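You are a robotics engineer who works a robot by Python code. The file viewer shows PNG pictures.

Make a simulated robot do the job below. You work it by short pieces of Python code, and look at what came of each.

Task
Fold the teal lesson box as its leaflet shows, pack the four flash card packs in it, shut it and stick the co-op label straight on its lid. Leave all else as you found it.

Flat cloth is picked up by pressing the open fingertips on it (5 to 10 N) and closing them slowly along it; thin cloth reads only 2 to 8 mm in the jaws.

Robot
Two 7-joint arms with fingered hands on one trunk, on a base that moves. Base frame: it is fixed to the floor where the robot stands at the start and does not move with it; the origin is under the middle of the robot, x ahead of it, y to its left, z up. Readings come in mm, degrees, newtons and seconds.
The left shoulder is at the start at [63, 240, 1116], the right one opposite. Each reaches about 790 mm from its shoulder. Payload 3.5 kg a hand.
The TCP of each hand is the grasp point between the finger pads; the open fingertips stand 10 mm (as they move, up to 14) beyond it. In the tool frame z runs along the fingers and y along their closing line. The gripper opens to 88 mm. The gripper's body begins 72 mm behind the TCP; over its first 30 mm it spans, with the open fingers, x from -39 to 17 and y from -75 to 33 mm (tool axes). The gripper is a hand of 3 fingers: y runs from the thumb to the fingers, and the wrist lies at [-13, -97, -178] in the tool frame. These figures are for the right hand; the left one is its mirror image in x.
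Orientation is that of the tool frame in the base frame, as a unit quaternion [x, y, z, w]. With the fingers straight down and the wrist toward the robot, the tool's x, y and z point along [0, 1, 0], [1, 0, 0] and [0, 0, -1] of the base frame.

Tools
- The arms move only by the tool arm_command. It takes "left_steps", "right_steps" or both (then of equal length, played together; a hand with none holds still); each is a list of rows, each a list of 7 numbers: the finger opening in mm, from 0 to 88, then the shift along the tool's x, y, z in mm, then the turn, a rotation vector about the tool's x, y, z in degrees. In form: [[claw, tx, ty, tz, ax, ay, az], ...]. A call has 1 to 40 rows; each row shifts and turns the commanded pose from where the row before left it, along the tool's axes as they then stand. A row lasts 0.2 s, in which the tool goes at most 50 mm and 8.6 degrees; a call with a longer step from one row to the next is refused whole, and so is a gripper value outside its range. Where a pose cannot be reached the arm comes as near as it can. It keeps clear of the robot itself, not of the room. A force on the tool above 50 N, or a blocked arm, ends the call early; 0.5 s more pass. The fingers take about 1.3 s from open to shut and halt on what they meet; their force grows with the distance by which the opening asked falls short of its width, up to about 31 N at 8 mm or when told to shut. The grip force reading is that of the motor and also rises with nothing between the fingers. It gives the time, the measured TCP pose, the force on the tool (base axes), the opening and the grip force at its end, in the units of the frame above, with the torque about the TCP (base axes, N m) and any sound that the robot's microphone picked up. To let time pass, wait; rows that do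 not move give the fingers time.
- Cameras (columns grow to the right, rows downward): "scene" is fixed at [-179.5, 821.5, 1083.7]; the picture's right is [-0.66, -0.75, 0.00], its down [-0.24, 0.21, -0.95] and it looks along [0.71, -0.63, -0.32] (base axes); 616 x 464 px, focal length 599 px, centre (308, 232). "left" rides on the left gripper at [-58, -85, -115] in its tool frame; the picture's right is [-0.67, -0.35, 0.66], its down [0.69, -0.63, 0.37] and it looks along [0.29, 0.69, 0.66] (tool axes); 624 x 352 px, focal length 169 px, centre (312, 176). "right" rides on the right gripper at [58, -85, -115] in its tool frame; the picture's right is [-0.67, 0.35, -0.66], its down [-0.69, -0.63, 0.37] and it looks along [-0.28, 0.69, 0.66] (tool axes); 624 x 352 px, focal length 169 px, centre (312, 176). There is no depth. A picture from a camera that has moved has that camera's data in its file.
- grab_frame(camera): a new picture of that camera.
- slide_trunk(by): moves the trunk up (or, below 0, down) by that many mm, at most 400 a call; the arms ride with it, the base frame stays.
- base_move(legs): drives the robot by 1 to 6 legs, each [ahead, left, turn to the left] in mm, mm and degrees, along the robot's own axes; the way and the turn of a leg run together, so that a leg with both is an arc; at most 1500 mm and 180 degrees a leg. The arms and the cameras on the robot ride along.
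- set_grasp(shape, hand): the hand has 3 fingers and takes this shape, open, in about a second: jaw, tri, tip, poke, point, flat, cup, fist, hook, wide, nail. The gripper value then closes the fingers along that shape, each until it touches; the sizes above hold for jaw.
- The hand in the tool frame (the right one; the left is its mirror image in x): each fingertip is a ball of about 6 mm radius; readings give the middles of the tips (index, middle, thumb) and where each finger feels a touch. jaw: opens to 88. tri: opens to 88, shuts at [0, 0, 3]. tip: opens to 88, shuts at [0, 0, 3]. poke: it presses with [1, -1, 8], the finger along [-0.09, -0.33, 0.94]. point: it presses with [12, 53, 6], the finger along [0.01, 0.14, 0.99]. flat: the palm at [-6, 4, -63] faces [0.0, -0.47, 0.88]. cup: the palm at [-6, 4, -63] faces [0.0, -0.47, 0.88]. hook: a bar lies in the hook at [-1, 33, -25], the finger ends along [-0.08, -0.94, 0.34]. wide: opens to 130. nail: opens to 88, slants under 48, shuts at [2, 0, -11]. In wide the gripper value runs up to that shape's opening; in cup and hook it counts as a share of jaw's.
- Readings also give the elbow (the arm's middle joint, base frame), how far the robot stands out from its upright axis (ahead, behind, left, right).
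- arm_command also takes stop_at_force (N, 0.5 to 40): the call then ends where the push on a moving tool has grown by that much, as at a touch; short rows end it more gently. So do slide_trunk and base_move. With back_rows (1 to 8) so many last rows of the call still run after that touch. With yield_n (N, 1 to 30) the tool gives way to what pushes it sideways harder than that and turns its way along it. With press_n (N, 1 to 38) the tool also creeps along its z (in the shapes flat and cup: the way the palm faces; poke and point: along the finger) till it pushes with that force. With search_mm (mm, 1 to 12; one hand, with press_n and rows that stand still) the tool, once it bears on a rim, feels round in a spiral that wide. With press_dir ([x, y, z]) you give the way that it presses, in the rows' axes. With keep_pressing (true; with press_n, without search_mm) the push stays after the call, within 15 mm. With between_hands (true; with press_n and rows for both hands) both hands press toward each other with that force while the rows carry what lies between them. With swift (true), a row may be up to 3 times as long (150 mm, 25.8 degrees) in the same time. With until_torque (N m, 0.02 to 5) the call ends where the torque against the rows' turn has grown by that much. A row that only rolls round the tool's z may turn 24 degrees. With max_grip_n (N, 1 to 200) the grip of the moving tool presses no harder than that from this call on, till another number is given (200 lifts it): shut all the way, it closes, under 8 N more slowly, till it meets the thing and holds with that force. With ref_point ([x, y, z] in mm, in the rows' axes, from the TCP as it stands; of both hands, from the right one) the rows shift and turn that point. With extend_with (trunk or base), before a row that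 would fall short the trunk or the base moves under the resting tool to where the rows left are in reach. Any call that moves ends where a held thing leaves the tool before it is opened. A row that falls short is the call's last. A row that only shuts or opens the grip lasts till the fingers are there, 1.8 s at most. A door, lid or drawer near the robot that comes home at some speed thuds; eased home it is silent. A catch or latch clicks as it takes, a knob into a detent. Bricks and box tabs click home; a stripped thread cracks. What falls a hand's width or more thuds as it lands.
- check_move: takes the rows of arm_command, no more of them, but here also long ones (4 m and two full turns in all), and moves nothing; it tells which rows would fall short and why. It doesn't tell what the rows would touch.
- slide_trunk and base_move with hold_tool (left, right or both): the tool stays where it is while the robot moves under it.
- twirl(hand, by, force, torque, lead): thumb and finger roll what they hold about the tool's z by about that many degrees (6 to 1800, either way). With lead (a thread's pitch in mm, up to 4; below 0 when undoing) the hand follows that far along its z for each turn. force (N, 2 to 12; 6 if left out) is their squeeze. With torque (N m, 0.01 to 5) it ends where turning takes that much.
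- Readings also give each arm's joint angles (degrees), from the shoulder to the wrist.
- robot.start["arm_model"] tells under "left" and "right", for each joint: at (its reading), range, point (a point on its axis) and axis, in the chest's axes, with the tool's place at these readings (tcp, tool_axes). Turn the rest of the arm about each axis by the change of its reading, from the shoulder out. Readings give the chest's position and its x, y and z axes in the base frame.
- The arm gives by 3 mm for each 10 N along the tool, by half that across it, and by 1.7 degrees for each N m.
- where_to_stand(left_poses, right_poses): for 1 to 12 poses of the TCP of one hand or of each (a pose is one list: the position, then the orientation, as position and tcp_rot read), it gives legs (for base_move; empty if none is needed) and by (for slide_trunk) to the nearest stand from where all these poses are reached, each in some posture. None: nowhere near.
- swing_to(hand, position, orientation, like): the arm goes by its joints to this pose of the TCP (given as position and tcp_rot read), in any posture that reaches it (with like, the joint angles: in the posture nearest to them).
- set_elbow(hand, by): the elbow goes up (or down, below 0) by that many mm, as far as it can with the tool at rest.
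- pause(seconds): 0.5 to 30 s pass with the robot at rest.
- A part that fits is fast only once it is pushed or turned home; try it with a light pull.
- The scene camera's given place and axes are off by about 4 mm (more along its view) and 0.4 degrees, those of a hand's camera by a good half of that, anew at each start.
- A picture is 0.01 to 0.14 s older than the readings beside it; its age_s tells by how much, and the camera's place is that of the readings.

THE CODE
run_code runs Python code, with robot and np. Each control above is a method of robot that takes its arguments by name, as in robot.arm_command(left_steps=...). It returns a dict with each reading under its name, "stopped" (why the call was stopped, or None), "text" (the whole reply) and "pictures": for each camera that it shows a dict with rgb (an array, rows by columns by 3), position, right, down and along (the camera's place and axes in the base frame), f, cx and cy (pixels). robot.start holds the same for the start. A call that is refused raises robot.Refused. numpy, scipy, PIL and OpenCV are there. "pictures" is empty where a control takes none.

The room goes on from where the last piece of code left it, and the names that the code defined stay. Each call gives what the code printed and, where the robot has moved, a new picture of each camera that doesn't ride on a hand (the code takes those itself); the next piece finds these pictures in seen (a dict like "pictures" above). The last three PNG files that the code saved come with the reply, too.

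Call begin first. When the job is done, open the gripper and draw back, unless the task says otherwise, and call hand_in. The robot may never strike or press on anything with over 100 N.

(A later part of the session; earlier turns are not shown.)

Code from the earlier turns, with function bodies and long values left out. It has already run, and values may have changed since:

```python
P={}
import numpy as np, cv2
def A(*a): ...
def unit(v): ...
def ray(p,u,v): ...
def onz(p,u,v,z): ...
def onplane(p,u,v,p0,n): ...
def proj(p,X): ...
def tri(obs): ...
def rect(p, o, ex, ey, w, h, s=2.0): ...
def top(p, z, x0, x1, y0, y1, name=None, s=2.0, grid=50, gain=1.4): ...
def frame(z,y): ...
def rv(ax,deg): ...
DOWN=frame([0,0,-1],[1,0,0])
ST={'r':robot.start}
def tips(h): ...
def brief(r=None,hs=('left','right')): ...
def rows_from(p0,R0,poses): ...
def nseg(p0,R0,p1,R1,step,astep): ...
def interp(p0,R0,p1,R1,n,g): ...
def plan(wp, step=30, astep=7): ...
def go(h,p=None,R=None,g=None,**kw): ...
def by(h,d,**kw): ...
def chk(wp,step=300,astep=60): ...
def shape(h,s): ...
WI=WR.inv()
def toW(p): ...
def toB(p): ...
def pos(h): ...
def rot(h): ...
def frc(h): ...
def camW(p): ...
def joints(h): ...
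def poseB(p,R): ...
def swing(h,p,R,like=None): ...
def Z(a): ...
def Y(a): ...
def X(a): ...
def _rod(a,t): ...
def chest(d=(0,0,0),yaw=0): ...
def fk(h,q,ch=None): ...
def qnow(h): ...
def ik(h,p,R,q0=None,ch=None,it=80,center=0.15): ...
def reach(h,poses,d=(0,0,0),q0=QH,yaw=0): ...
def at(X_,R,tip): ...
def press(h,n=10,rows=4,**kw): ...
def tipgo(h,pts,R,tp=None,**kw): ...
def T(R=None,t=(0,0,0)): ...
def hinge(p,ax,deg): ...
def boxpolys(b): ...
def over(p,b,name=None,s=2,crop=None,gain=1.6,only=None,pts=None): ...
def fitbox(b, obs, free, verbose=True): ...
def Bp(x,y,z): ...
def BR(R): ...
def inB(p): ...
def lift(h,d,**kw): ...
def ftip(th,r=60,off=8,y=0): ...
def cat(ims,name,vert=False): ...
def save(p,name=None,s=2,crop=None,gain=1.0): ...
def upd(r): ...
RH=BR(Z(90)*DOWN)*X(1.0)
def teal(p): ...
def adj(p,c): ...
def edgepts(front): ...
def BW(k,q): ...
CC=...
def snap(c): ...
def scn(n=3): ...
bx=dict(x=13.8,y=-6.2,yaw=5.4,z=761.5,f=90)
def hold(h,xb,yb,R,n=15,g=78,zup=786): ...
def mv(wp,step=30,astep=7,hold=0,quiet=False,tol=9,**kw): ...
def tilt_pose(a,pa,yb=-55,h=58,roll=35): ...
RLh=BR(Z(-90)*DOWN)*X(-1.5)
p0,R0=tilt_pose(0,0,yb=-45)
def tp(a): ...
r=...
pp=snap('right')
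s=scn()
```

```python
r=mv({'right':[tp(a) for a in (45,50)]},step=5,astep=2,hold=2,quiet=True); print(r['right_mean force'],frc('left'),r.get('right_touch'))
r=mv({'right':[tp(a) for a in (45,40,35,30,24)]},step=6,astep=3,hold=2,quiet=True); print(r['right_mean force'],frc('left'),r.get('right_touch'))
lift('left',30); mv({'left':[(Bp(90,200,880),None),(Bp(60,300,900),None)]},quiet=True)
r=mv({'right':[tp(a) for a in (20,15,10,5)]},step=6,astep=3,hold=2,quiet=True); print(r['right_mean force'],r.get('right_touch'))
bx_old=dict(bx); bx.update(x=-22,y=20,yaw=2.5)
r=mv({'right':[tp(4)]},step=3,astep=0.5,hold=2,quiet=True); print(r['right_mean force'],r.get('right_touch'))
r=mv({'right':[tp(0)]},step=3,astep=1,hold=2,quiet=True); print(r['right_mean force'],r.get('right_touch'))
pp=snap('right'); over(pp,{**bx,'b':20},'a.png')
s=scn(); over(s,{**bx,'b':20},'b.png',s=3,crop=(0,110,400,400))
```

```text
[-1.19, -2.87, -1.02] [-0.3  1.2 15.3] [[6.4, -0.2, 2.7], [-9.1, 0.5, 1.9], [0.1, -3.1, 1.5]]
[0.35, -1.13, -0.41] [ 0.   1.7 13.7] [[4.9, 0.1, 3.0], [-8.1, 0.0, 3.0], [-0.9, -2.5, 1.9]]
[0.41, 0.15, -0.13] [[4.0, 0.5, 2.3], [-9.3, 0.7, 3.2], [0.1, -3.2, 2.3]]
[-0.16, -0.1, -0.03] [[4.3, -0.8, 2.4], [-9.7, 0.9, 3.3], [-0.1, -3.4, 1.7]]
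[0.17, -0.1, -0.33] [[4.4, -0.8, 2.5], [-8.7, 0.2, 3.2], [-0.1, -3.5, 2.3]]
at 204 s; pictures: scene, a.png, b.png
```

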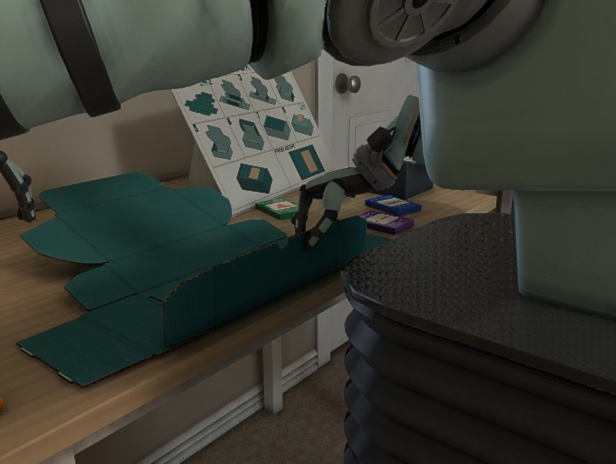

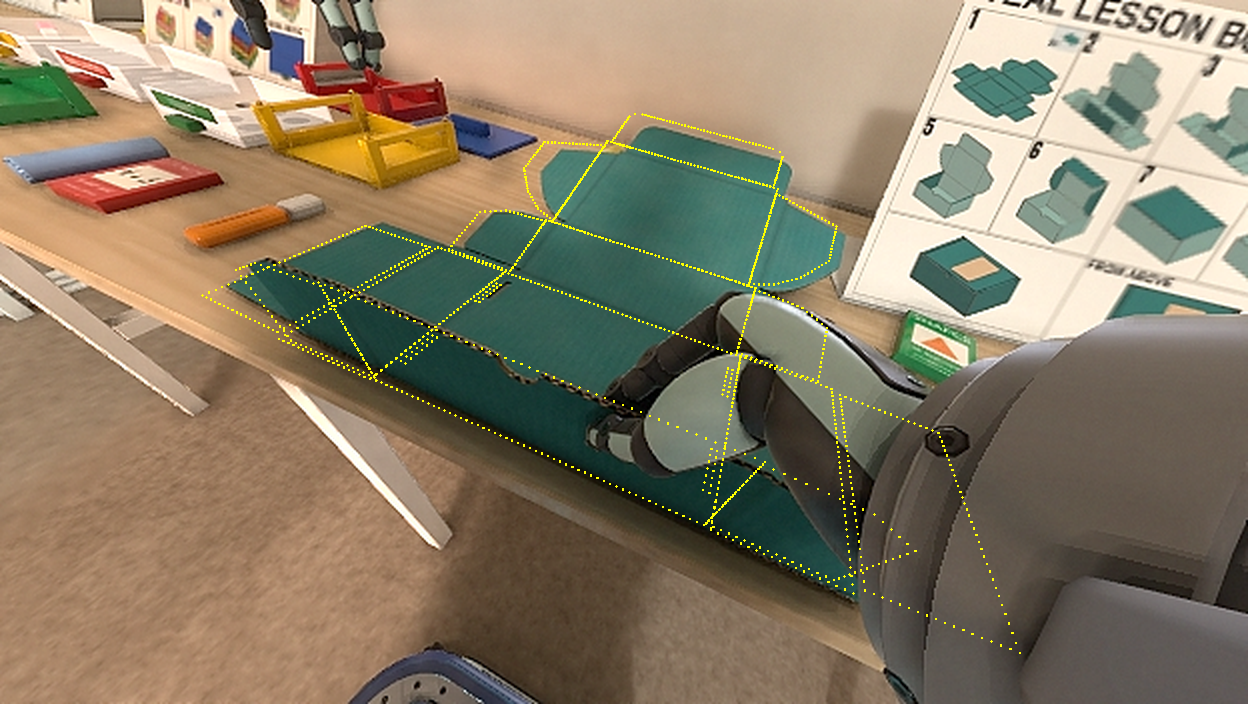

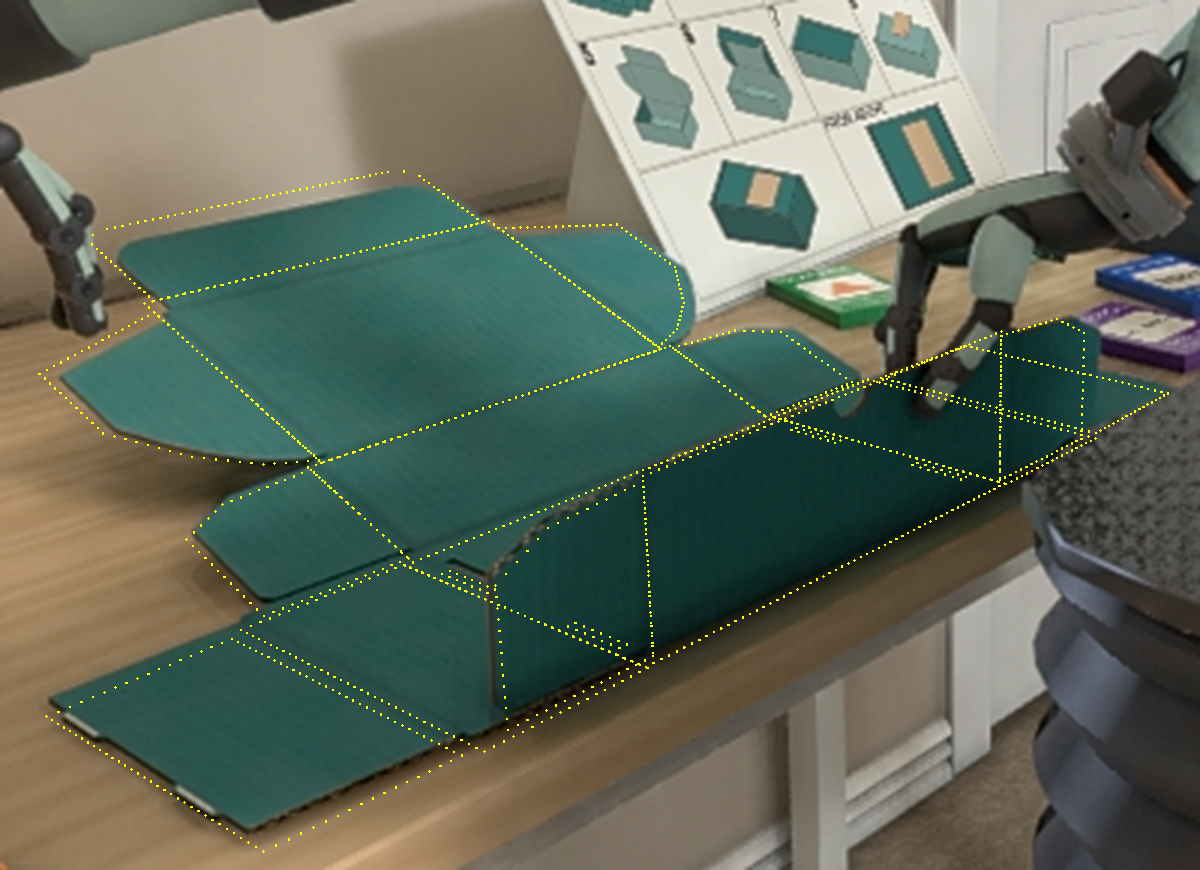

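```python
by('right',[0,0,-3],quiet=True)
r=go('right',g=45,hold=3,quiet=True,max_grip_n=200)
lift('right',70)
s=scn(); over(s,{**bx,'b':20},'b.png',s=3,crop=(0,110,400,400))
```

```text
at 208 s; pictures: scene, b.png
```

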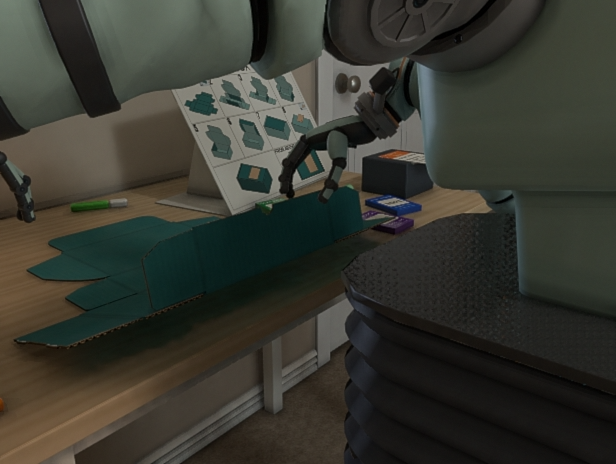

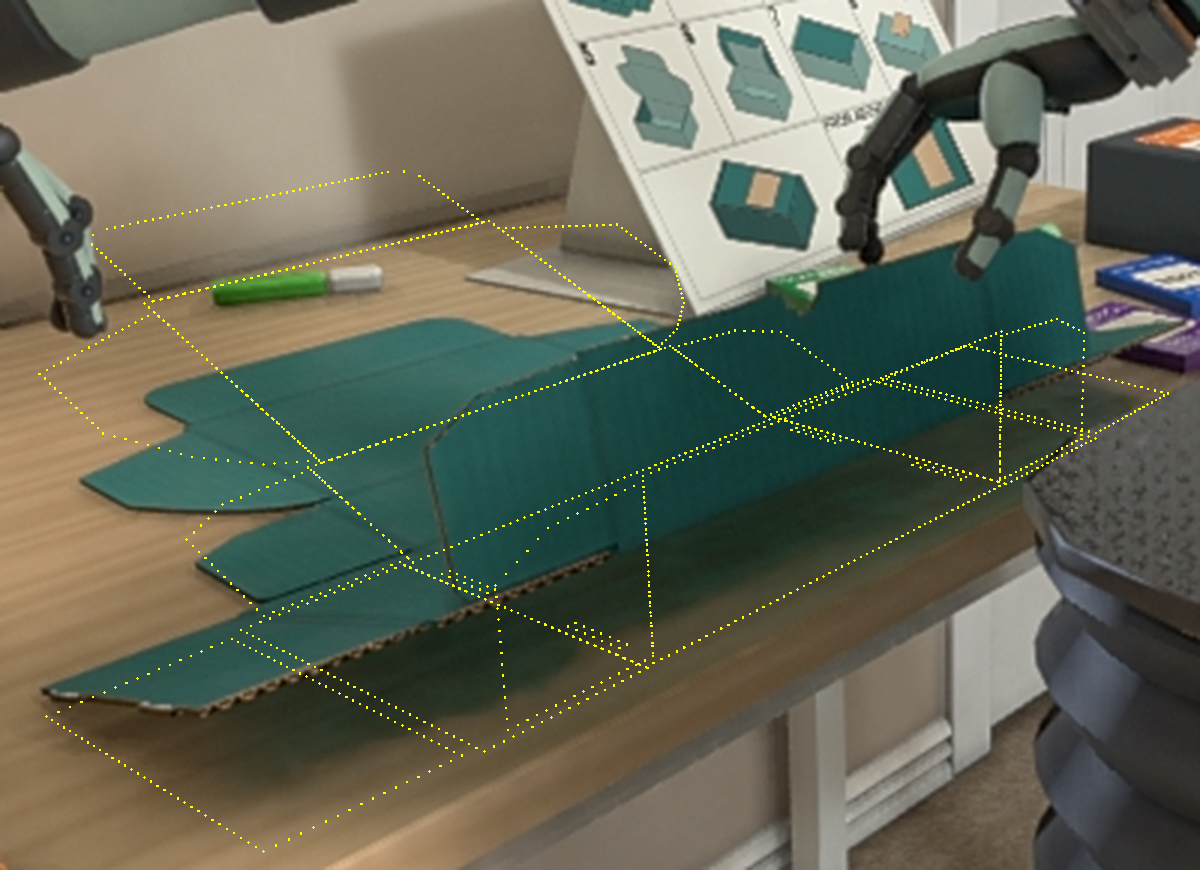

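```python
lift('right',45)
RH=BR(Z(90)*DOWN)*X(-1.5)
go('right',Bp(20,10,935),RH,g=78); joints('right')
go('right',Bp(20,10,810),step=20,quiet=True)
r=go('right',Bp(12,10,782),step=4,quiet=True)
go('right',Bp(12,10,760),stop_at_force=4,step=3); press('right',18); print(inB(tips('right')))
s=scn(); save(s,'b.png',s=4,crop=(0,150,340,400),gain=1.8)
pp=snap('right'); top(pp,762.5,-140,200,-100,330,'a.png',s=2.5)
FT={'left':A(-4.9,49,2),'right':A(4.9,49,2)}
def hshake(sig,rho,yaw=0): return BR(Z(yaw)*Y(rho)*frame([0,-np.cos(np.radians(sig)),-np.sin(np.radians(sig))],[1,0,0]))
def lidpt(b,dl,s=85,off=8,y=130):
    t=np.radians(b);u=np.radians(b+dl)
    return Bp(74.5+77*np.cos(t)+s*np.cos(u)+off*np.sin(u),y,761.5+77*np.sin(t)+s*np.sin(u)-off*np.cos(u))
Rh=hshake(17,15)
q=reach('left',[(at(lidpt(20,0,off=16,y=220),Rh,FT['left']),Rh)]+[(at(lidpt(b,10 if b>20 else 0),Rh,FT['left']),Rh) for b in (20,50,85,110,128)],q0=qnow('left'))
```

```text
time_s: 208.7
left_position: [471.5, 681.3, 899.1]
left_tcp_rot: [0.993, 0.117, 0.003, 0.014]
left_force: [0.0, 0.7, 0.3]
left_moment: [0.0, 0.0, 0.0]
left_gripper_width: 77.7
left_grasp_force: 0.1
left_shape: jaw
left_fingertips: [[-4.7, 45.0, 3.6], [9.0, 45.1, 3.6], [-1.1, -46.3, 2.8]]
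left_joint angles: [44.3, 69.1, -29.3, 90.3, 136.5, -91.3, -36.8]
left_elbow: [173.9, 830.6, 1057.5]
right_position: [374.3, 335.1, 896.4]
right_tcp_rot: [0.611, 0.732, 0.191, -0.232]
right_force: [0.1, -0.6, 0.7]
right_moment: [0.0, -0.01, 0.0]
right_gripper_width: 43.9
right_grasp_force: 0.0
right_shape: jaw
right_fingertips: [[5.6, 28.2, 2.8], [-9.0, 27.8, 3.5], [-0.1, -29.1, 2.7]]
right_joint angles: [8.6, 2.0, -24.8, 144.0, 48.5, -115.1, 81.1]
right_elbow: [140.8, 88.9, 828.2]
right hand out of reach, approached as far as the arm can: row 1 (row 1: joint 4 at its end (1 is at the shoulder); short by 19.0 mm and 0.0 degrees)
right joints allow a turn about the tool's z of: [10.0, -320.0]
trunk travel left (down, up): [-212.0, 243.0]
robot x, y, heading: [25.3, 312.2, 7.9]
stands out: [550.0, 250.0, 565.0, 304.0]
chest position: [46.2, 315.5, 1135.1]
chest axes: [[0.9783, 0.1338, -0.1581], [-0.1357, 0.9908, -0.0012], [0.1565, 0.0226, 0.9874]]
Traceback (most recent call last):
  File "code37", line 2, in <module>
    lift('right',45)
    ~~~~^^^^^^^^^^^^
  File "code21", line 8, in lift
    r=go(h,tgt,quiet=True,**kw)
  File "code31", line 9, in mv
    print(r['text']); raise RuntimeError('fell short %s %s'%(h,pos(h)-tg[h]))
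                      ^^^^^^^^^^^^^^^^^^^^^^^^^^^^^^^^^^^^^^^^^^^^^^^^^^^^^^^
RuntimeError: fell short right [  1.4   0.6 -39.6]
at 209 s; pictures: scene
```

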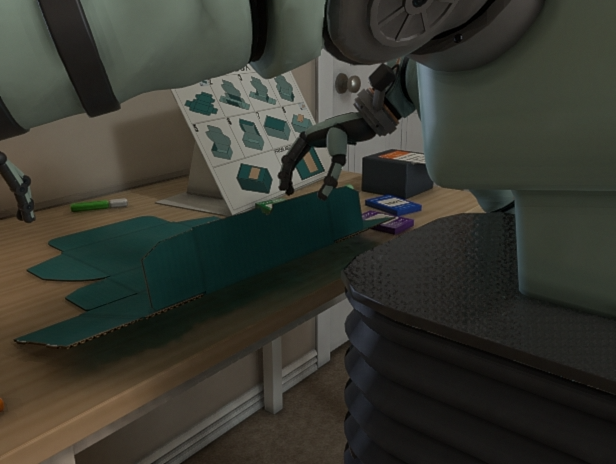

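```python
r=upd(robot.slide_trunk(by=50)); brief(r)
r=upd(robot.set_elbow(hand='right',by=170)); joints('right')
RH=BR(Z(90)*DOWN)*X(-1.5)
go('right',pos('right')+A(70,0,0),quiet=True)
go('right',Bp(20,10,940),RH,g=78); joints('right')
r=upd(robot.slide_trunk(by=-50)) if False else None
FT={'left':A(-4.9,49,2),'right':A(4.9,49,2)}
def hshake(sig,rho,yaw=0): return BR(Z(yaw)*Y(rho)*frame([0,-np.cos(np.radians(sig)),-np.sin(np.radians(sig))],[1,0,0]))
def lidpt(b,dl,s=85,off=8,y=130):
    t=np.radians(b);u=np.radians(b+dl)
    return Bp(74.5+77*np.cos(t)+s*np.cos(u)+off*np.sin(u),y,761.5+77*np.sin(t)+s*np.sin(u)-off*np.cos(u))
Rh=hshake(17,15)
for d in [(0,0,0),(0,0,-50),(40,0,-30)]:
    q=reach('left',[(at(lidpt(20,0,off=16,y=220),Rh,FT['left']),Rh)]+[(at(lidpt(b,10 if b>20 else 0),Rh,FT['left']),Rh) for b in (20,50,85,110,128)],d,q0=qnow('left'))
```

```text
L p [ 48.6 300.  949.6] z [0.01, -0.03, -1.0] y [0.1, -0.99, 0.03] F [-0.5 -0.3 -0.2] w 77.7 g 0.0
R p [-92.9 -31.6 945.1] z [-0.03, 0.57, -0.82] y [1.0, 0.04, -0.01] F [-0.2  0.  -0.1] w 43.9 g 0.1
right [48.8, 51.5, -63.8, 142.7, 44.4, -83.7, 132.1] elbow [-191.2 -431.8 1057.4]
R p [ -2.   34.  942.2] z [-0.0, 0.03, -1.0] y [-0.04, 1.0, 0.03] F [ 0.1 -0.3 -0.6] w 79.3 g 0.2
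   off right [0.4 3.1 2.2] 0.0
right [83.6, 39.3, -79.2, 96.2, 114.3, -52.4, -12.6] elbow [ -93.6 -329.1 1166.1]
l [152 251 811] q [ 42  19  29  36  96 -85  19] err 0 0 elb [-188  318  973] wr [ 61 421 874]
l [153 161 818] q [ 36  13  13  53  94 -72  28] err 0 0 elb [-215  287  941] wr [ 62 331 882]
l [ 97 159 899] q [ 23  28  -5  87  98 -63  53] err 0 0 elb [-277  365  934] wr [  6 329 962]
l [  6 155 932] q [ 10  44 -12 113  94 -49  65] err 0 0 elb [-347  438  961] wr [-85 325 996]
l [-64 152 920] q [  0  56 -19 124  89 -32  65] err 0 0 elb [-394  479 1000] wr [-154  322  984]
l [-107  150  894] q [ -1  67 -33 127  80 -11  62] err 0 0 elb [-395  508 1048] wr [-198  320  957]
l [152 251 811] q [ 36  23  16  53 103 -83  33] err 0 0 elb [-211  337  911] wr [ 61 421 874]
l [153 161 818] q [ 33  19   4  65  98 -70  40] err 0 0 elb [-224  315  893] wr [ 62 331 882]
l [ 97 159 899] q [ 25  35  -8  94  98 -62  63] err 0 0 elb [-268  391  904] wr [  6 329 962]
l [  6 155 932] q [ 13  52 -13 118  94 -48  76] err 0 0 elb [-331  464  943] wr [-85 325 996]
l [-64 152 920] q [  2  64 -17 130  85 -31  78] err 0 0 elb [-378  501  987] wr [-154  322  984]
l [-107  150  894] q [ -4  70 -24 134  73 -17  79] err 0 0 elb [-400  515 1014] wr [-198  320  957]
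l [152 251 811] q [ 27  24  12  63 107 -80  33] err 0 0 elb [-215  349  907] wr [ 61 421 874]
l [153 161 818] q [ 25  21  -1  74  99 -65  40] err 0 0 elb [-225  332  895] wr [ 62 331 882]
l [ 97 159 899] q [ 17  37 -10 101  97 -56  62] err 0 0 elb [-266  408  919] wr [  6 329 962]
l [  6 155 932] q [  5  55 -14 124  91 -41  74] err 0 0 elb [-328  476  969] wr [-85 325 996]
l [-64 152 920] q [ -5  68 -20 134  78 -22  76] err 0 0 elb [-367  511 1025] wr [-154  322  984]
l [-107  150  894] q [-12  71 -25 137  66 -12  76] err 0 0 elb [-390  516 1040] wr [-198  320  957]
at 216 s; pictures: scene
```

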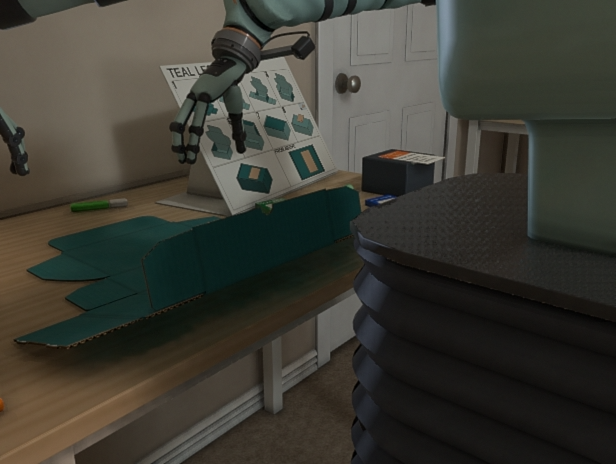

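```python
go('right',Bp(20,10,810),step=20,quiet=True)
r=go('right',Bp(12,10,784),step=4,quiet=True)
go('right',Bp(12,10,760),stop_at_force=4,step=3); press('right',18); print(inB(tips('right'))); joints('right')
s=scn(); save(s,'b.png',s=4,crop=(0,150,340,400),gain=1.8)
pl=snap('left'); top(pl,762.5,-140,200,-100,330,'a.png',s=2.5)
```

```text
STOPPED: stopped in row 8 (right hand): the force on the tool changed by as much as was asked; the commanded pose now lies on the row's line, as far along as the tool got
   right_touch : [None, None, [-0.6, -46.3, 8.2]]
R p [-10.1  31.8 771.9] z [-0.0, 0.02, -1.0] y [-0.04, 1.0, 0.02] F [0.6 0.3 1.3] w 78.0 g 0.1
   off right [ 0.4  1.2 11.9] 0.2
   right_touch : [None, [-7.7, 46.1, 8.7], [0.4, -49.6, 7.5]]
R p [ -9.2  32.1 771.3] z [0.0, 0.03, -1.0] y [-0.04, 1.0, 0.03] F [ 0.  -0.7 19.8] w 78.9 g 0.1
[[  8.3  56.5 769. ]
 [ 22.   56.9 769.2]
 [ 13.2 -35.9 768.4]]
right [65.3, 27.7, -82.4, 78.6, 104.0, -42.6, -30.2] elbow [-119.8 -302.8 1054.5]
at 223 s; pictures: scene, b.png, a.png
```

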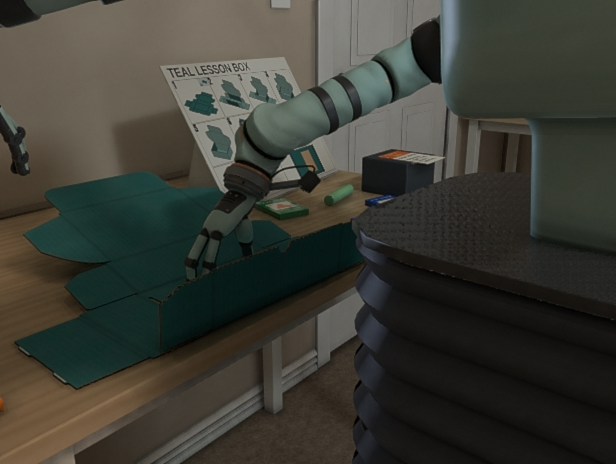

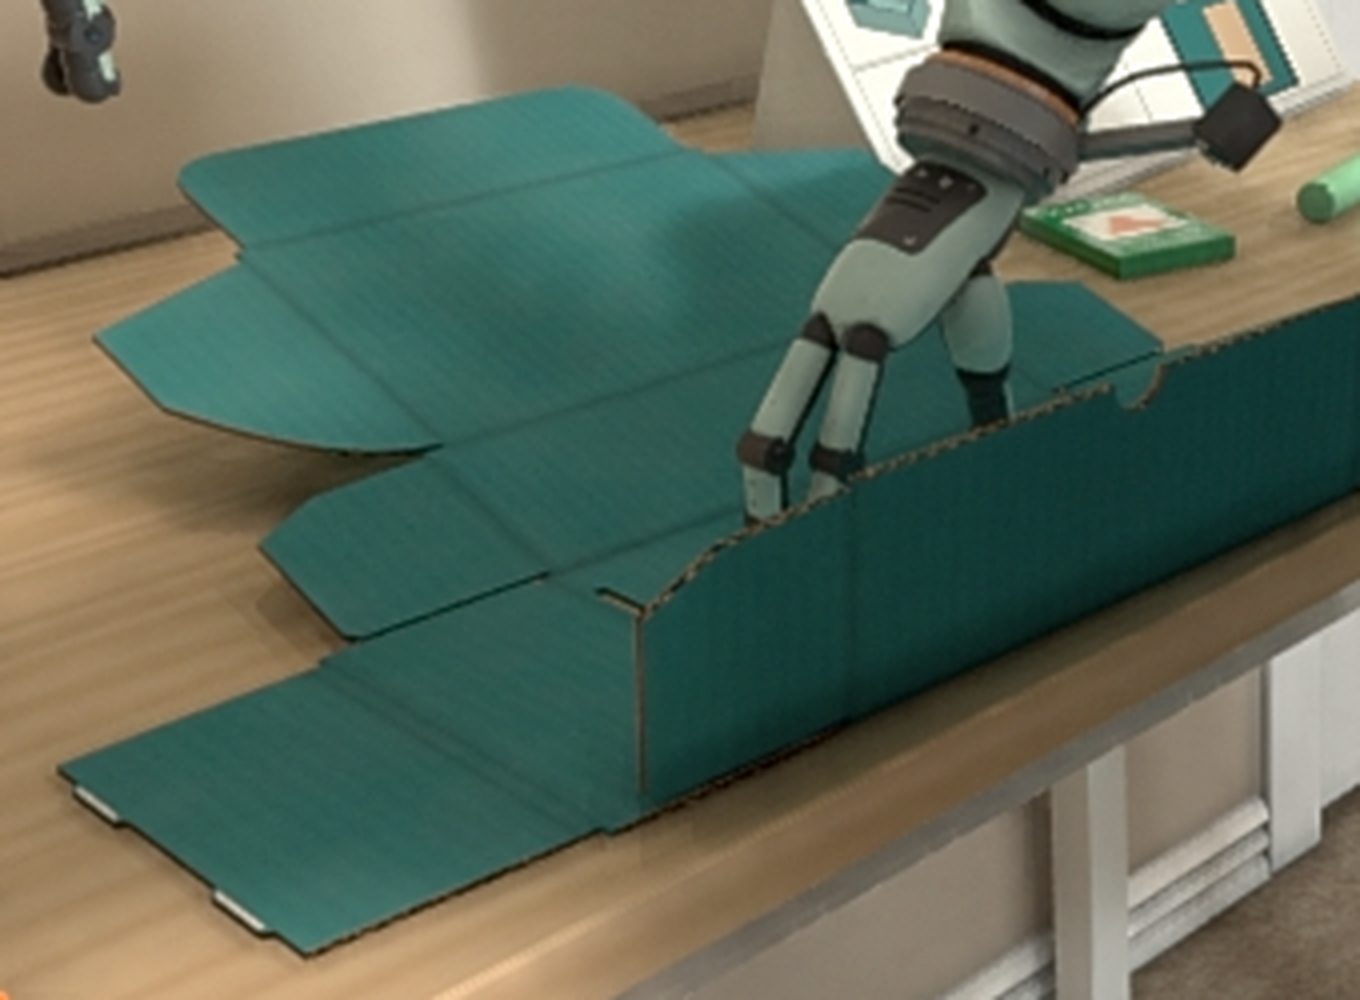

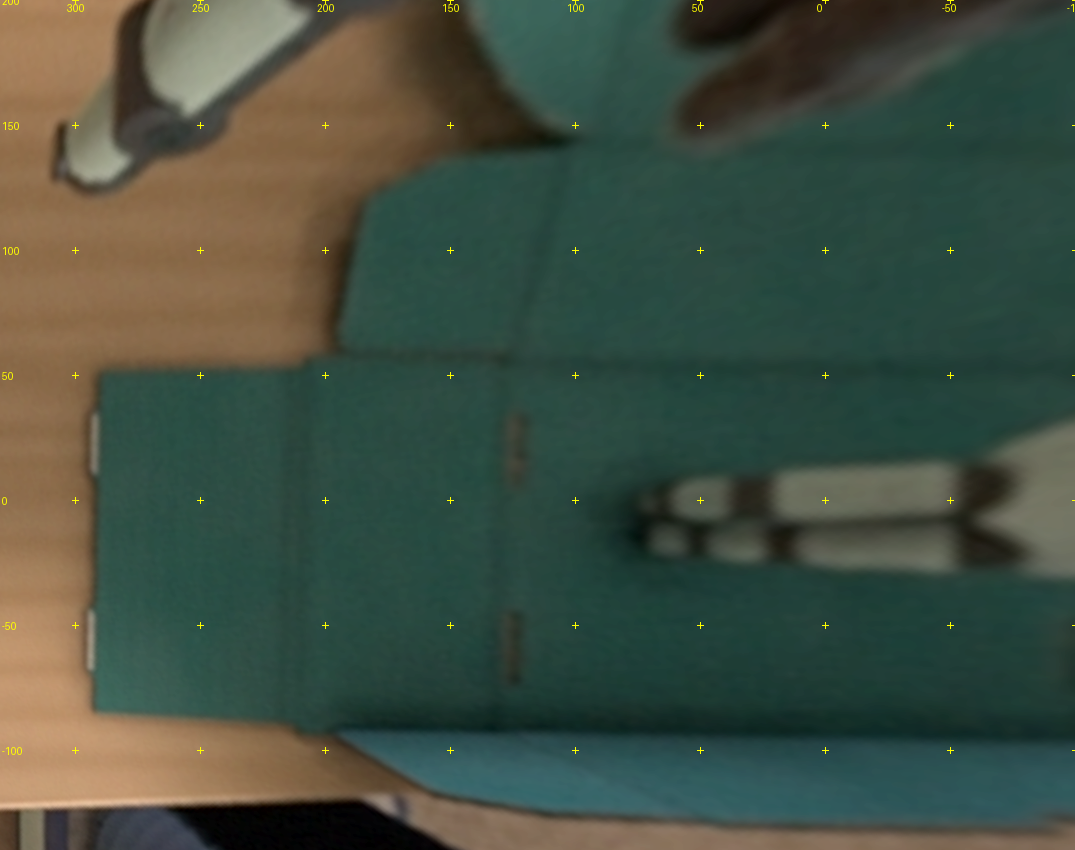

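```python
def so(n,i,u,v,z=4,c0=(0,150),p=None): return (p or s,n,i,c0[0]+u/z,c0[1]+v/z)
bx=fitbox({**bx,'b':20,'z':762.3},[so('il',1,303,952),so('il',2,59,768),so('ebl',2,259,546),so('dl',4,93,339),so('dl',3,163,407),so('efl',2,638,612),so('lid',3,688,150),so('lid',2,237,253),(pl,'il',1,*proj(pl,A(-84,293,762.5))),(pl,'il',2,*proj(pl,A(51,291,762.5))),(pl,'base',2,*proj(pl,A(58,131,762.5)))],['x','y','yaw','b','lid','f'])
Rh=hshake(17,15)
go('left',at(lidpt(20,0,off=18,y=260),Rh,FT['left'])+A(0,0,110),Rh,g=88); joints('left')
tipgo('left',[lidpt(bx['b'],bx['lid'],off=20,y=225)],Rh,FT['left'],step=20); joints('left'); print(inB(tips('left')))
pl=snap('left'); over(pl,bx,'a.png')
```

```text
{'x': -20.3, 'y': 16.8, 'yaw': -0.9, 'b': 17.4, 'lid': -0.5, 'f': 85.2} res [ 1.  -1.3 -0.4 -1.5  0.3 -0.8 -0.9  0.   0.4  1.2 -0.   0.1  1.4 -0.4 -1.1 -0.1  1.3  0.1 -0.9  1.   0.9 -0.2]
   right_touch : [None, [-8.4, 47.2, 9.9], [2.3, -51.8, 7.2]]
L p [170.1 275.4 917.5] z [-0.09, -0.95, -0.28] y [0.97, -0.02, -0.26] F [-0.4 -0.1 -0.1] w 84.7 g 0.0
   off left [ 1.8 -1.9 -1.2] 0.1
left [44.9, 44.5, -22.6, 47.1, 140.1, -70.9, 26.6] elbow [-192.7  406.2 1036.5]
   right_touch : [None, [-7.8, 47.5, 9.0], [1.5, -51.1, 7.5]]
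L p [169.1 252.6 832.1] z [-0.09, -0.96, -0.28] y [0.97, -0.02, -0.26] F [-1.1 -0.2  0.3] w 84.7 g 0.1
   off left [-0.8 10.4 33.3] 0.2
time_s: 228.2
left_position: [597.3, 650.2, 832.1]
left_tcp_rot: [0.471, 0.647, -0.469, 0.373]
left_force: [-1.1, -0.4, 0.3]
left_moment: [-0.03, 0.01, -0.01]
left_gripper_width: 84.7
left_grasp_force: 0.1
left_shape: jaw
left_fingertips: [[-5.7, 49.6, 2.4], [9.8, 50.7, 3.7], [0.5, -49.7, 1.3]]
left_joint angles: [55.6, 29.5, -16.0, 8.9, 140.5, -80.2, 4.3]
left_elbow: [280.2, 680.1, 1043.8]
left hand out of reach, approached as far as the arm can: row 6 (row 6: the arm is stretched; short by 13.0 mm and 0.0 degrees)
right_position: [448.3, 407.5, 772.2]
right_tcp_rot: [-0.09, 0.996, 0.01, 0.001]
right_force: [0.5, -0.8, 17.4]
right_still pressing with: 18
right_moment: [-0.25, -0.09, 0.02]
right_gripper_width: 77.3
right_grasp_force: 0.0
right_shape: jaw
right_fingertips: [[5.1, 44.8, 3.5], [-8.6, 45.3, 3.4], [0.2, -45.9, 2.4]]
right_touch: [-, [-7.8, 47.5, 9.0], [1.5, -51.1, 7.5]]
right_joint angles: [65.5, 27.7, -82.6, 78.7, 103.9, -42.8, -29.9]
right_elbow: [385.0, 60.1, 1058.4]
left joints allow a turn about the tool's z of: [0.0, 0.0]
trunk travel left (down, up): [-262.0, 193.0]
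robot x, y, heading: [25.3, 312.2, 7.9]
stands out: [677.0, 250.0, 489.0, 366.0]
chest position: [29.3, 312.6, 1186.5]
chest axes: [[0.9857, 0.1349, -0.1007], [-0.1357, 0.9908, -0.0008], [0.0997, 0.0145, 0.9949]]
Traceback (most recent call last):
  File "code40", line 6, in <module>
    tipgo('left',[lidpt(bx['b'],bx['lid'],off=20,y=225)],Rh,FT['left'],step=20); joints('left'); print(inB(tips('left')))
    ~~~~~^^^^^^^^^^^^^^^^^^^^^^^^^^^^^^^^^^^^^^^^^^^^^^^^^^^^^^^^^^^^^^^^^^^^^^
  File "code31", line 9, in mv
    print(r['text']); raise RuntimeError('fell short %s %s'%(h,pos(h)-tg[h]))
                      ^^^^^^^^^^^^^^^^^^^^^^^^^^^^^^^^^^^^^^^^^^^^^^^^^^^^^^^
RuntimeError: fell short left [-0.8 10.4 33.3]
at 228 s; pictures: scene
```

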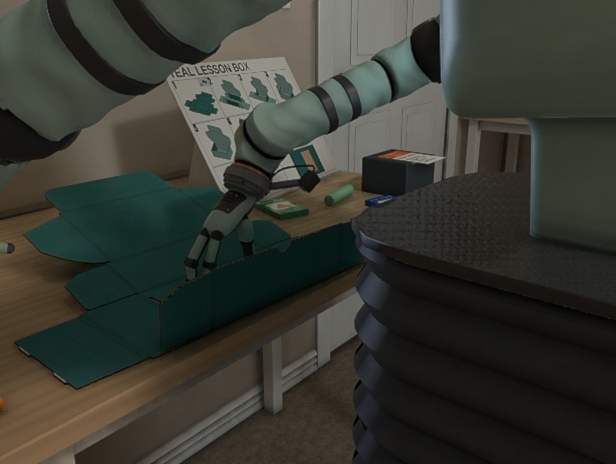

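```python
r=upd(robot.slide_trunk(by=-60,hold_tool='both')); brief(r); joints('left')
press('right',18)
tipgo('left',[lidpt(bx['b'],bx['lid'],off=20,y=215,s=90)],Rh,FT['left'],step=20); joints('left'); print(inB(tips('left')))
pl=snap('left'); over(pl,bx,'a.png')
```

```text
right_touch : [None, [-8.4, 46.9, 8.9], [2.1, -49.3, 7.4]]
L p [171.4 253.6 832. ] z [-0.09, -0.96, -0.28] y [0.97, -0.02, -0.25] F [-0.1 -0.6 -0.1] w 84.7 g 0.1
R p [-11.3  32.  772.3] z [0.0, 0.02, -1.0] y [-0.04, 1.0, 0.02] F [-0.4 -1.8 18.6] w 78.2 g 0.1
left [59.3, 28.8, -14.9, 1.7, 140.9, -82.7, 1.9] elbow [-125.6  320.6 1052.5]
   right_touch : [None, [-7.8, 47.3, 10.0], [1.9, -51.2, 7.5]]
R p [-11.1  32.2 772.4] z [0.0, 0.02, -1.0] y [-0.04, 1.0, 0.02] F [ 0.2 -0.7 16.7] w 77.3 g 0.1
   right_touch : [None, [-7.3, 47.6, 10.9], [1.2, -51.0, 7.2]]
L p [170.7 249.2 824.8] z [-0.09, -0.96, -0.28] y [0.97, -0.02, -0.25] F [-0.3 -0.2 -0.1] w 84.7 g 0.0
   off left [-3.9 17.1 24.5] 0.3
time_s: 231.0
left_position: [599.3, 647.1, 824.8]
left_tcp_rot: [0.472, 0.647, -0.469, 0.373]
left_force: [-0.3, -0.2, -0.1]
left_moment: [0.03, 0.04, 0.0]
left_gripper_width: 84.7
left_grasp_force: 0.0
left_shape: jaw
left_fingertips: [[-5.7, 49.6, 2.4], [9.8, 50.7, 3.7], [0.5, -49.7, 1.3]]
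left_joint angles: [53.0, 29.8, -15.3, 14.7, 138.4, -77.9, 6.3]
left_elbow: [273.4, 690.2, 1028.3]
left hand out of reach, approached as far as the arm can: row 1 (row 1: the arm is stretched; short by 9.0 mm and 0.0 degrees)
right_position: [448.2, 407.2, 772.4]
right_tcp_rot: [-0.09, 0.996, 0.011, 0.001]
right_force: [-0.5, 0.2, 18.4]
right_still pressing with: 18
right_moment: [-0.25, -0.06, 0.07]
right_gripper_width: 77.3
right_grasp_force: 0.0
right_shape: jaw
right_fingertips: [[5.1, 44.8, 3.5], [-8.6, 45.3, 3.4], [-0.6, -45.9, 2.3]]
right_touch: [-, [-7.3, 47.6, 10.9], [1.2, -51.0, 7.2]]
right_joint angles: [66.0, 28.3, -82.6, 79.7, 103.6, -42.8, -29.0]
right_elbow: [388.6, 56.4, 1056.6]
left joints allow a turn about the tool's z of: [0.0, -50.0]
trunk travel left (down, up): [-258.0, 196.0]
robot x, y, heading: [25.3, 312.2, 7.9]
stands out: [678.0, 250.0, 484.0, 368.0]
chest position: [28.3, 313.3, 1183.0]
chest axes: [[0.9854, 0.1348, -0.1041], [-0.1356, 0.9908, -0.0007], [0.1031, 0.0148, 0.9946]]
Traceback (most recent call last):
  File "code41", line 4, in <module>
    tipgo('left',[lidpt(bx['b'],bx['lid'],off=20,y=215,s=90)],Rh,FT['left'],step=20); joints('left'); print(inB(tips('left')))
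    ~~~~~^^^^^^^^^^^^^^^^^^^^^^^^^^^^^^^^^^^^^^^^^^^^^^^^^^^^^^^^^^^^^^^^^^^^^^^^^^^
  File "code31", line 9, in mv
    print(r['text']); raise RuntimeError('fell short %s %s'%(h,pos(h)-tg[h]))
                      ^^^^^^^^^^^^^^^^^^^^^^^^^^^^^^^^^^^^^^^^^^^^^^^^^^^^^^^
RuntimeError: fell short left [-3.9 17.1 24.5]
at 231 s; pictures: scene
```

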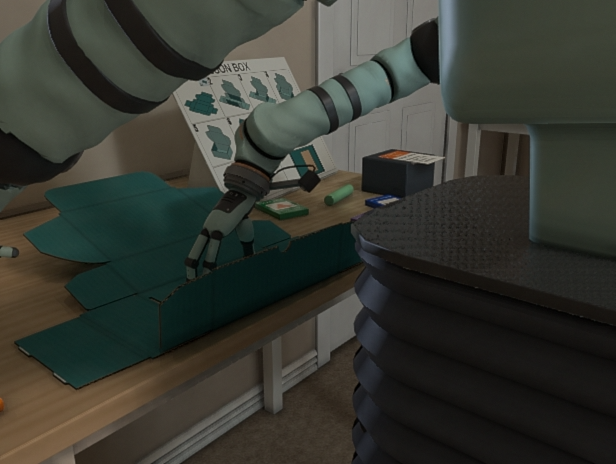

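```python
by('left',[-70,0,40]); joints('left')
r=upd(robot.slide_trunk(by=-60,hold_tool='both')); print(r['text'])
```

```text
right_touch : [None, [-7.9, 46.2, 9.7], [1.9, -50.6, 7.3]]
L p [100.6 247.9 865.9] z [-0.09, -0.96, -0.28] y [0.97, -0.01, -0.26] F [-0.6  0.7  0.5] w 84.7 g 0.0
left [27.2, 43.9, -17.2, 68.8, 130.9, -60.9, 27.6] elbow [-263.9  423.2  984.1]
time_s: 233.8
left_position: [530.8, 636.8, 867.0]
left_tcp_rot: [0.471, 0.647, -0.47, 0.372]
left_force: [-0.1, 0.2, -0.3]
left_moment: [0.02, -0.02, -0.03]
left_gripper_width: 84.7
left_grasp_force: 0.0
left_shape: jaw
left_fingertips: [[-5.7, 49.6, 2.4], [9.8, 50.7, 3.7], [0.5, -49.7, 1.3]]
left_joint angles: [26.6, 54.2, -15.8, 85.0, 130.3, -55.9, 38.2]
left_elbow: [140.9, 800.7, 948.1]
right_position: [448.2, 407.4, 772.9]
right_tcp_rot: [-0.09, 0.996, 0.015, 0.001]
right_force: [0.9, -0.4, 16.0]
right_still pressing with: 18
right_moment: [0.15, -0.06, 0.0]
right_gripper_width: 79.2
right_grasp_force: 0.0
right_shape: jaw
right_fingertips: [[5.1, 44.8, 3.5], [-9.4, 45.5, 4.0], [0.4, -45.4, 3.0]]
right_touch: [-, [-7.8, 47.6, 9.4], [0.8, -47.4, 7.4]]
right_joint angles: [75.6, 36.2, -82.4, 94.8, 98.7, -44.4, -13.8]
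right_elbow: [423.6, 39.5, 1031.6]
trunk travel left (down, up): [-198.0, 256.0]
robot x, y, heading: [25.3, 312.1, 7.9]
stands out: [609.0, 250.0, 542.0, 388.0]
chest position: [50.5, 314.8, 1121.9]
chest axes: [[0.9758, 0.1334, -0.1734], [-0.1356, 0.9908, -0.0007], [0.1717, 0.0242, 0.9848]]
at 234 s; pictures: scene
```

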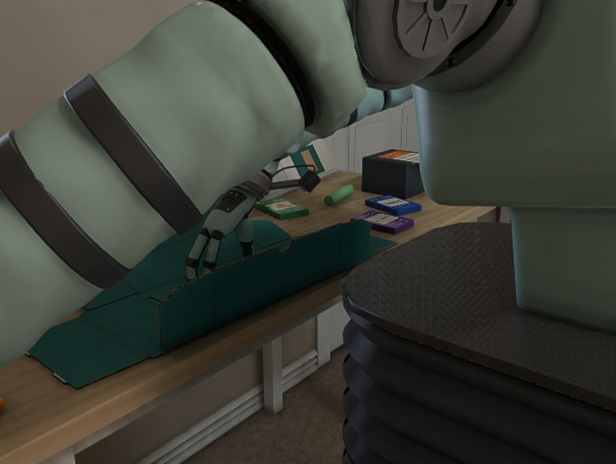

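```python
tipgo('left',[lidpt(bx['b'],bx['lid'],off=20,y=215,s=88)],Rh,FT['left'],step=20); joints('left'); print(inB(tips('left')))
pl=snap('left'); over(pl,bx,'a.png')
```

```text
right_touch : [None, [-8.1, 46.2, 10.3], [2.0, -50.0, 6.7]]
L p [175.9 231.8 799.7] z [-0.09, -0.94, -0.32] y [0.96, -0.0, -0.27] F [-3.4  1.2 12.6] w 84.7 g 0.0
   off left [ 3.2 -0.4  0. ] 2.5
left [42.6, 39.7, -19.8, 53.1, 129.6, -63.5, 25.7] elbow [-189.   389.2  934.7]
[[241.8 214.6 790.7]
 [238.8 218.5 776. ]
 [144.7 216.3 812.2]]
at 235 s; pictures: scene, a.png
```

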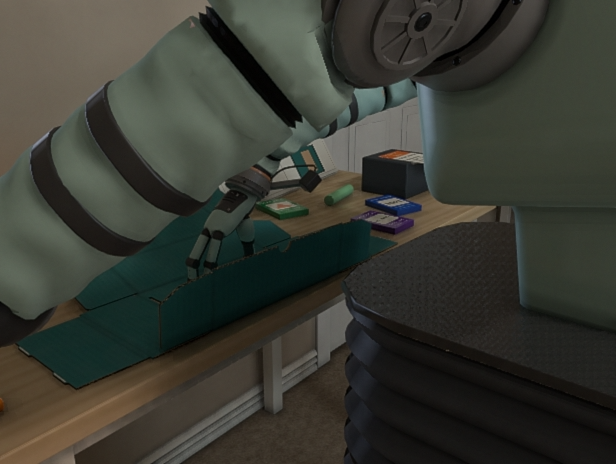

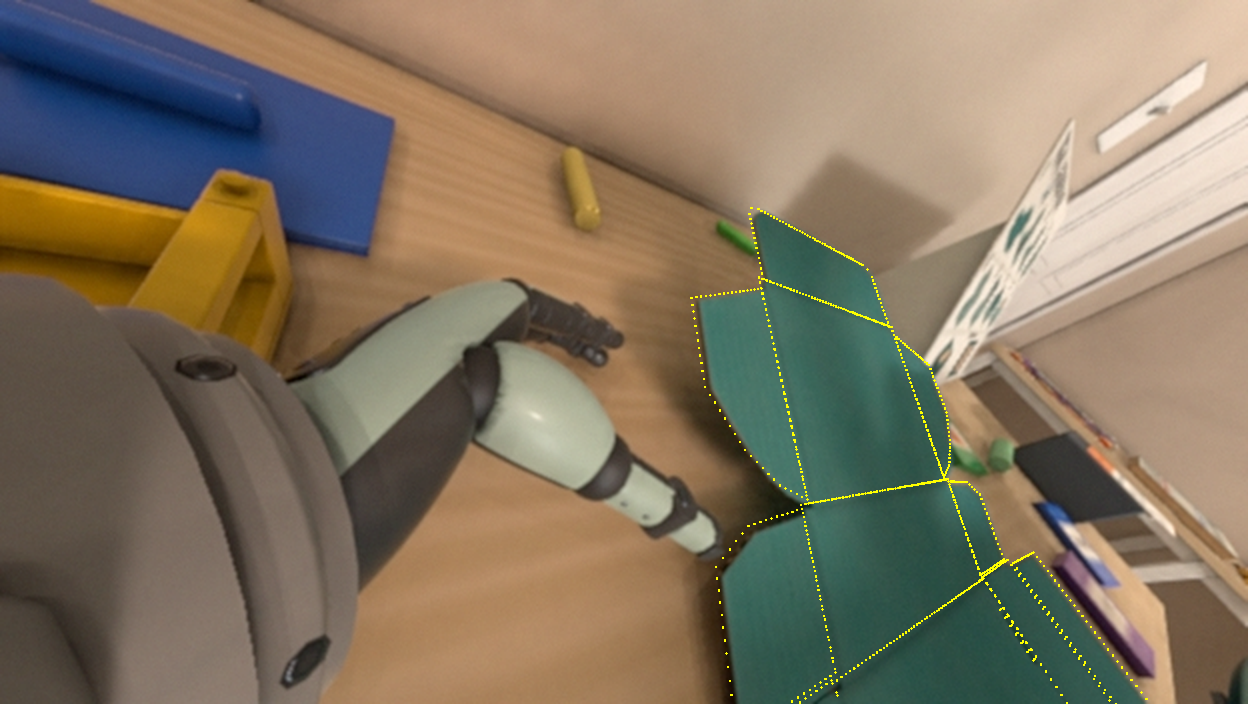

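```python
print(ST['r']['left_moment'],WI.apply(ST['r']['left_moment'])*1000, fk('left',qnow('left'))[2])
by('left',[0,0,50],step=10)
go('left',[60,270,930],Z(-30)*DOWN)
pl=snap('left'); save(pl,'a.png',gain=1.4)
a=top(pl,760,-150,450,150,650,s=1.3); b=top(adj(camW(P['left']),CC['left']),760,-150,450,150,650,s=1.3); cat([a,b],'b.png')
```

```text
[1.66, 0.92, 0.37] [1769.5  686.2  370. ] [[-384.2  168.  1116. ]
 [-370.   233.9 1118.6]
 [-322.6  285.1 1061.4]
 [-187.5  391.3  936. ]
 [ -99.6  409.9  902.5]
 [  92.4  404.8  873. ]
 [ 120.3  363.3  850.1]]
   right_touch : [None, [-7.5, 46.1, 9.9], [2.2, -49.6, 6.8]]
L p [171.  236.  847.4] z [-0.09, -0.95, -0.28] y [0.97, -0.02, -0.26] F [ 0.3 -0.3 -0.1] w 84.7 g 0.1
   off left [-4.9  4.2 -2.3] 2.5
   right_touch : [None, [-7.7, 46.1, 10.9], [3.2, -48.6, 7.7]]
L p [ 63.4 266.4 931. ] z [0.0, 0.0, -1.0] y [0.87, -0.5, 0.0] F [-0.6 -0.2 -1. ] w 84.7 g 0.0
   off left [ 3.4 -3.6  1. ] 0.2
at 240 s; pictures: scene, a.png, b.png
```

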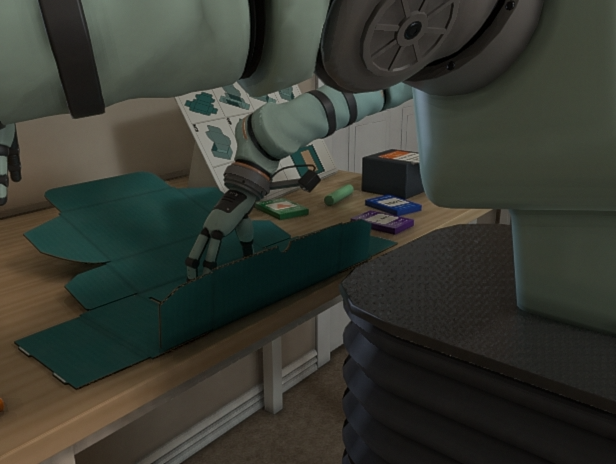

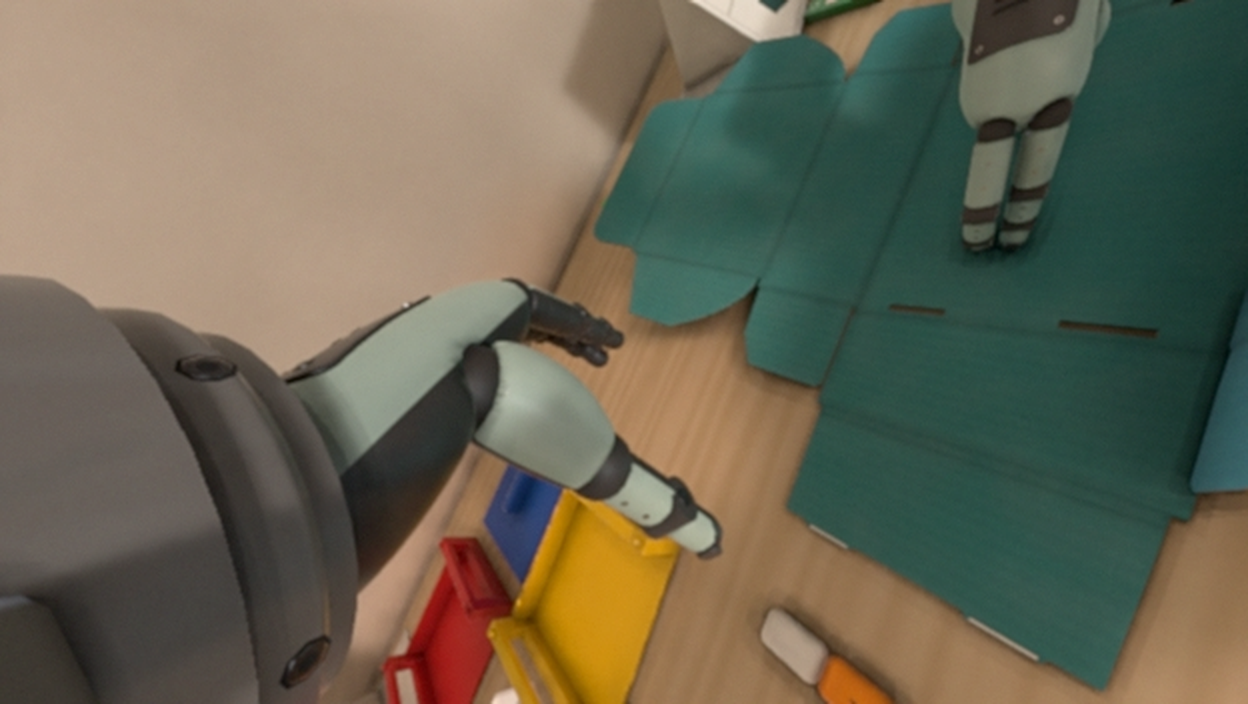

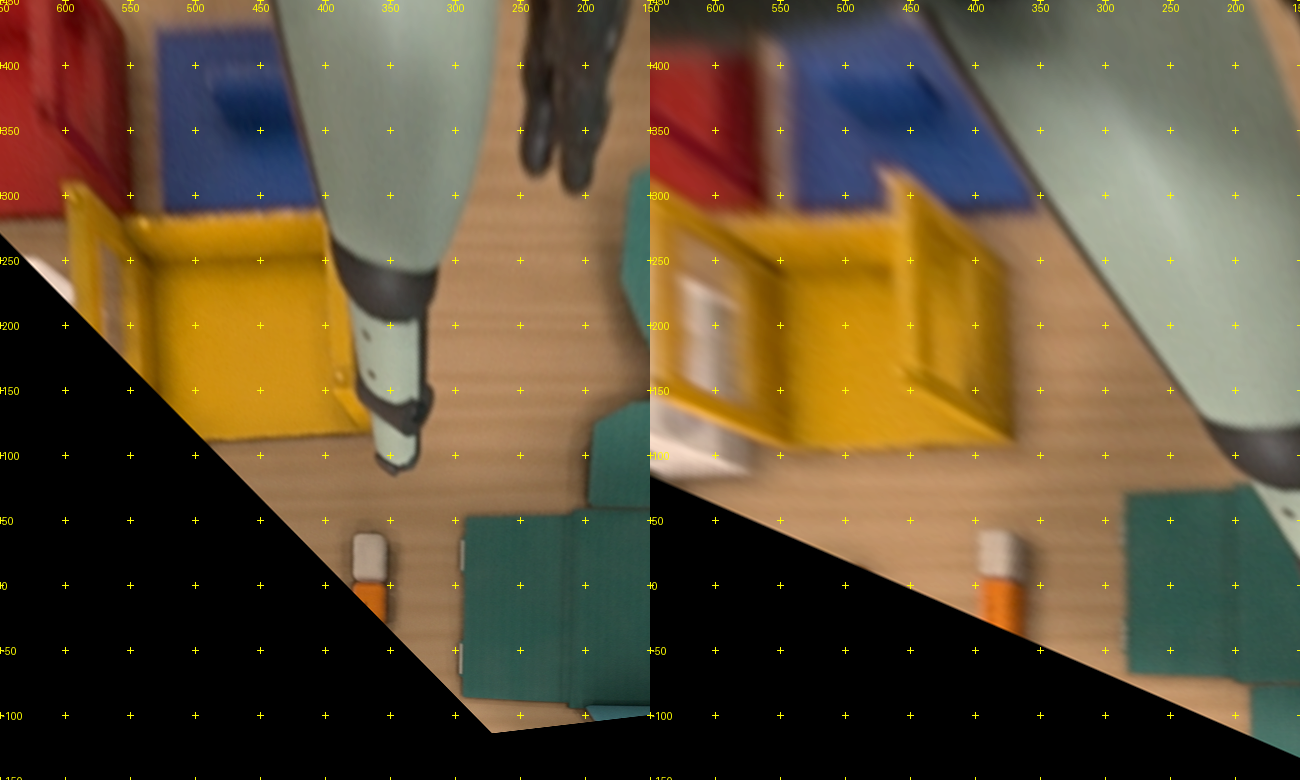

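```python
Rh=hshake(26,15)
st=Bp(240,192,797)
tipgo('left',[st+A(0,0,80)],Rh,FT['left'],quiet=True); joints('left')
r=tipgo('left',[st],Rh,FT['left'],step=5,stop_at_force=4); print(inB(tips('left')))
if not r['stopped']:
    r=tipgo('left',[Bp(240,165,791),Bp(240,140,791)],Rh,FT['left'],step=4,stop_at_force=4); print(inB(tips('left')))
joints('left')
pl=snap('left'); over(pl,bx,'a.png')
```

```text
left [46.1, 51.2, -26.5, 73.4, 122.1, -59.9, 45.6] elbow [-186.   434.3  977.3]
   right_touch : [None, [-8.3, 47.5, 10.2], [1.8, -49.8, 7.5]]
L p [174.9 209.6 806.1] z [-0.12, -0.9, -0.43] y [0.97, -0.01, -0.26] F [-0.7  0.5 -0.5] w 84.7 g 0.2
[[241.1 191.4 797.2]
 [238.4 197.1 782.9]
 [143.8 194.7 818. ]]
   left_touch : [[-13.4, 34.2, -37.2], None, None]
   right_touch : [None, [-7.8, 47.3, 10.0], [1.9, -50.2, 6.9]]
L p [175.7 159.1 801.4] z [-0.12, -0.9, -0.43] y [0.97, -0.01, -0.26] F [0.8 0.4 0.7] w 80.8 g 0.0
   off left [2.  1.4 1.1] 0.3
[[242.1 141.5 792.9]
 [240.  146.6 778.2]
 [145.5 144.2 813.3]]
left [44.2, 39.8, -28.6, 66.4, 114.3, -52.2, 37.0] elbow [-178.9  388.   935.9]
at 250 s; pictures: scene, a.png
```

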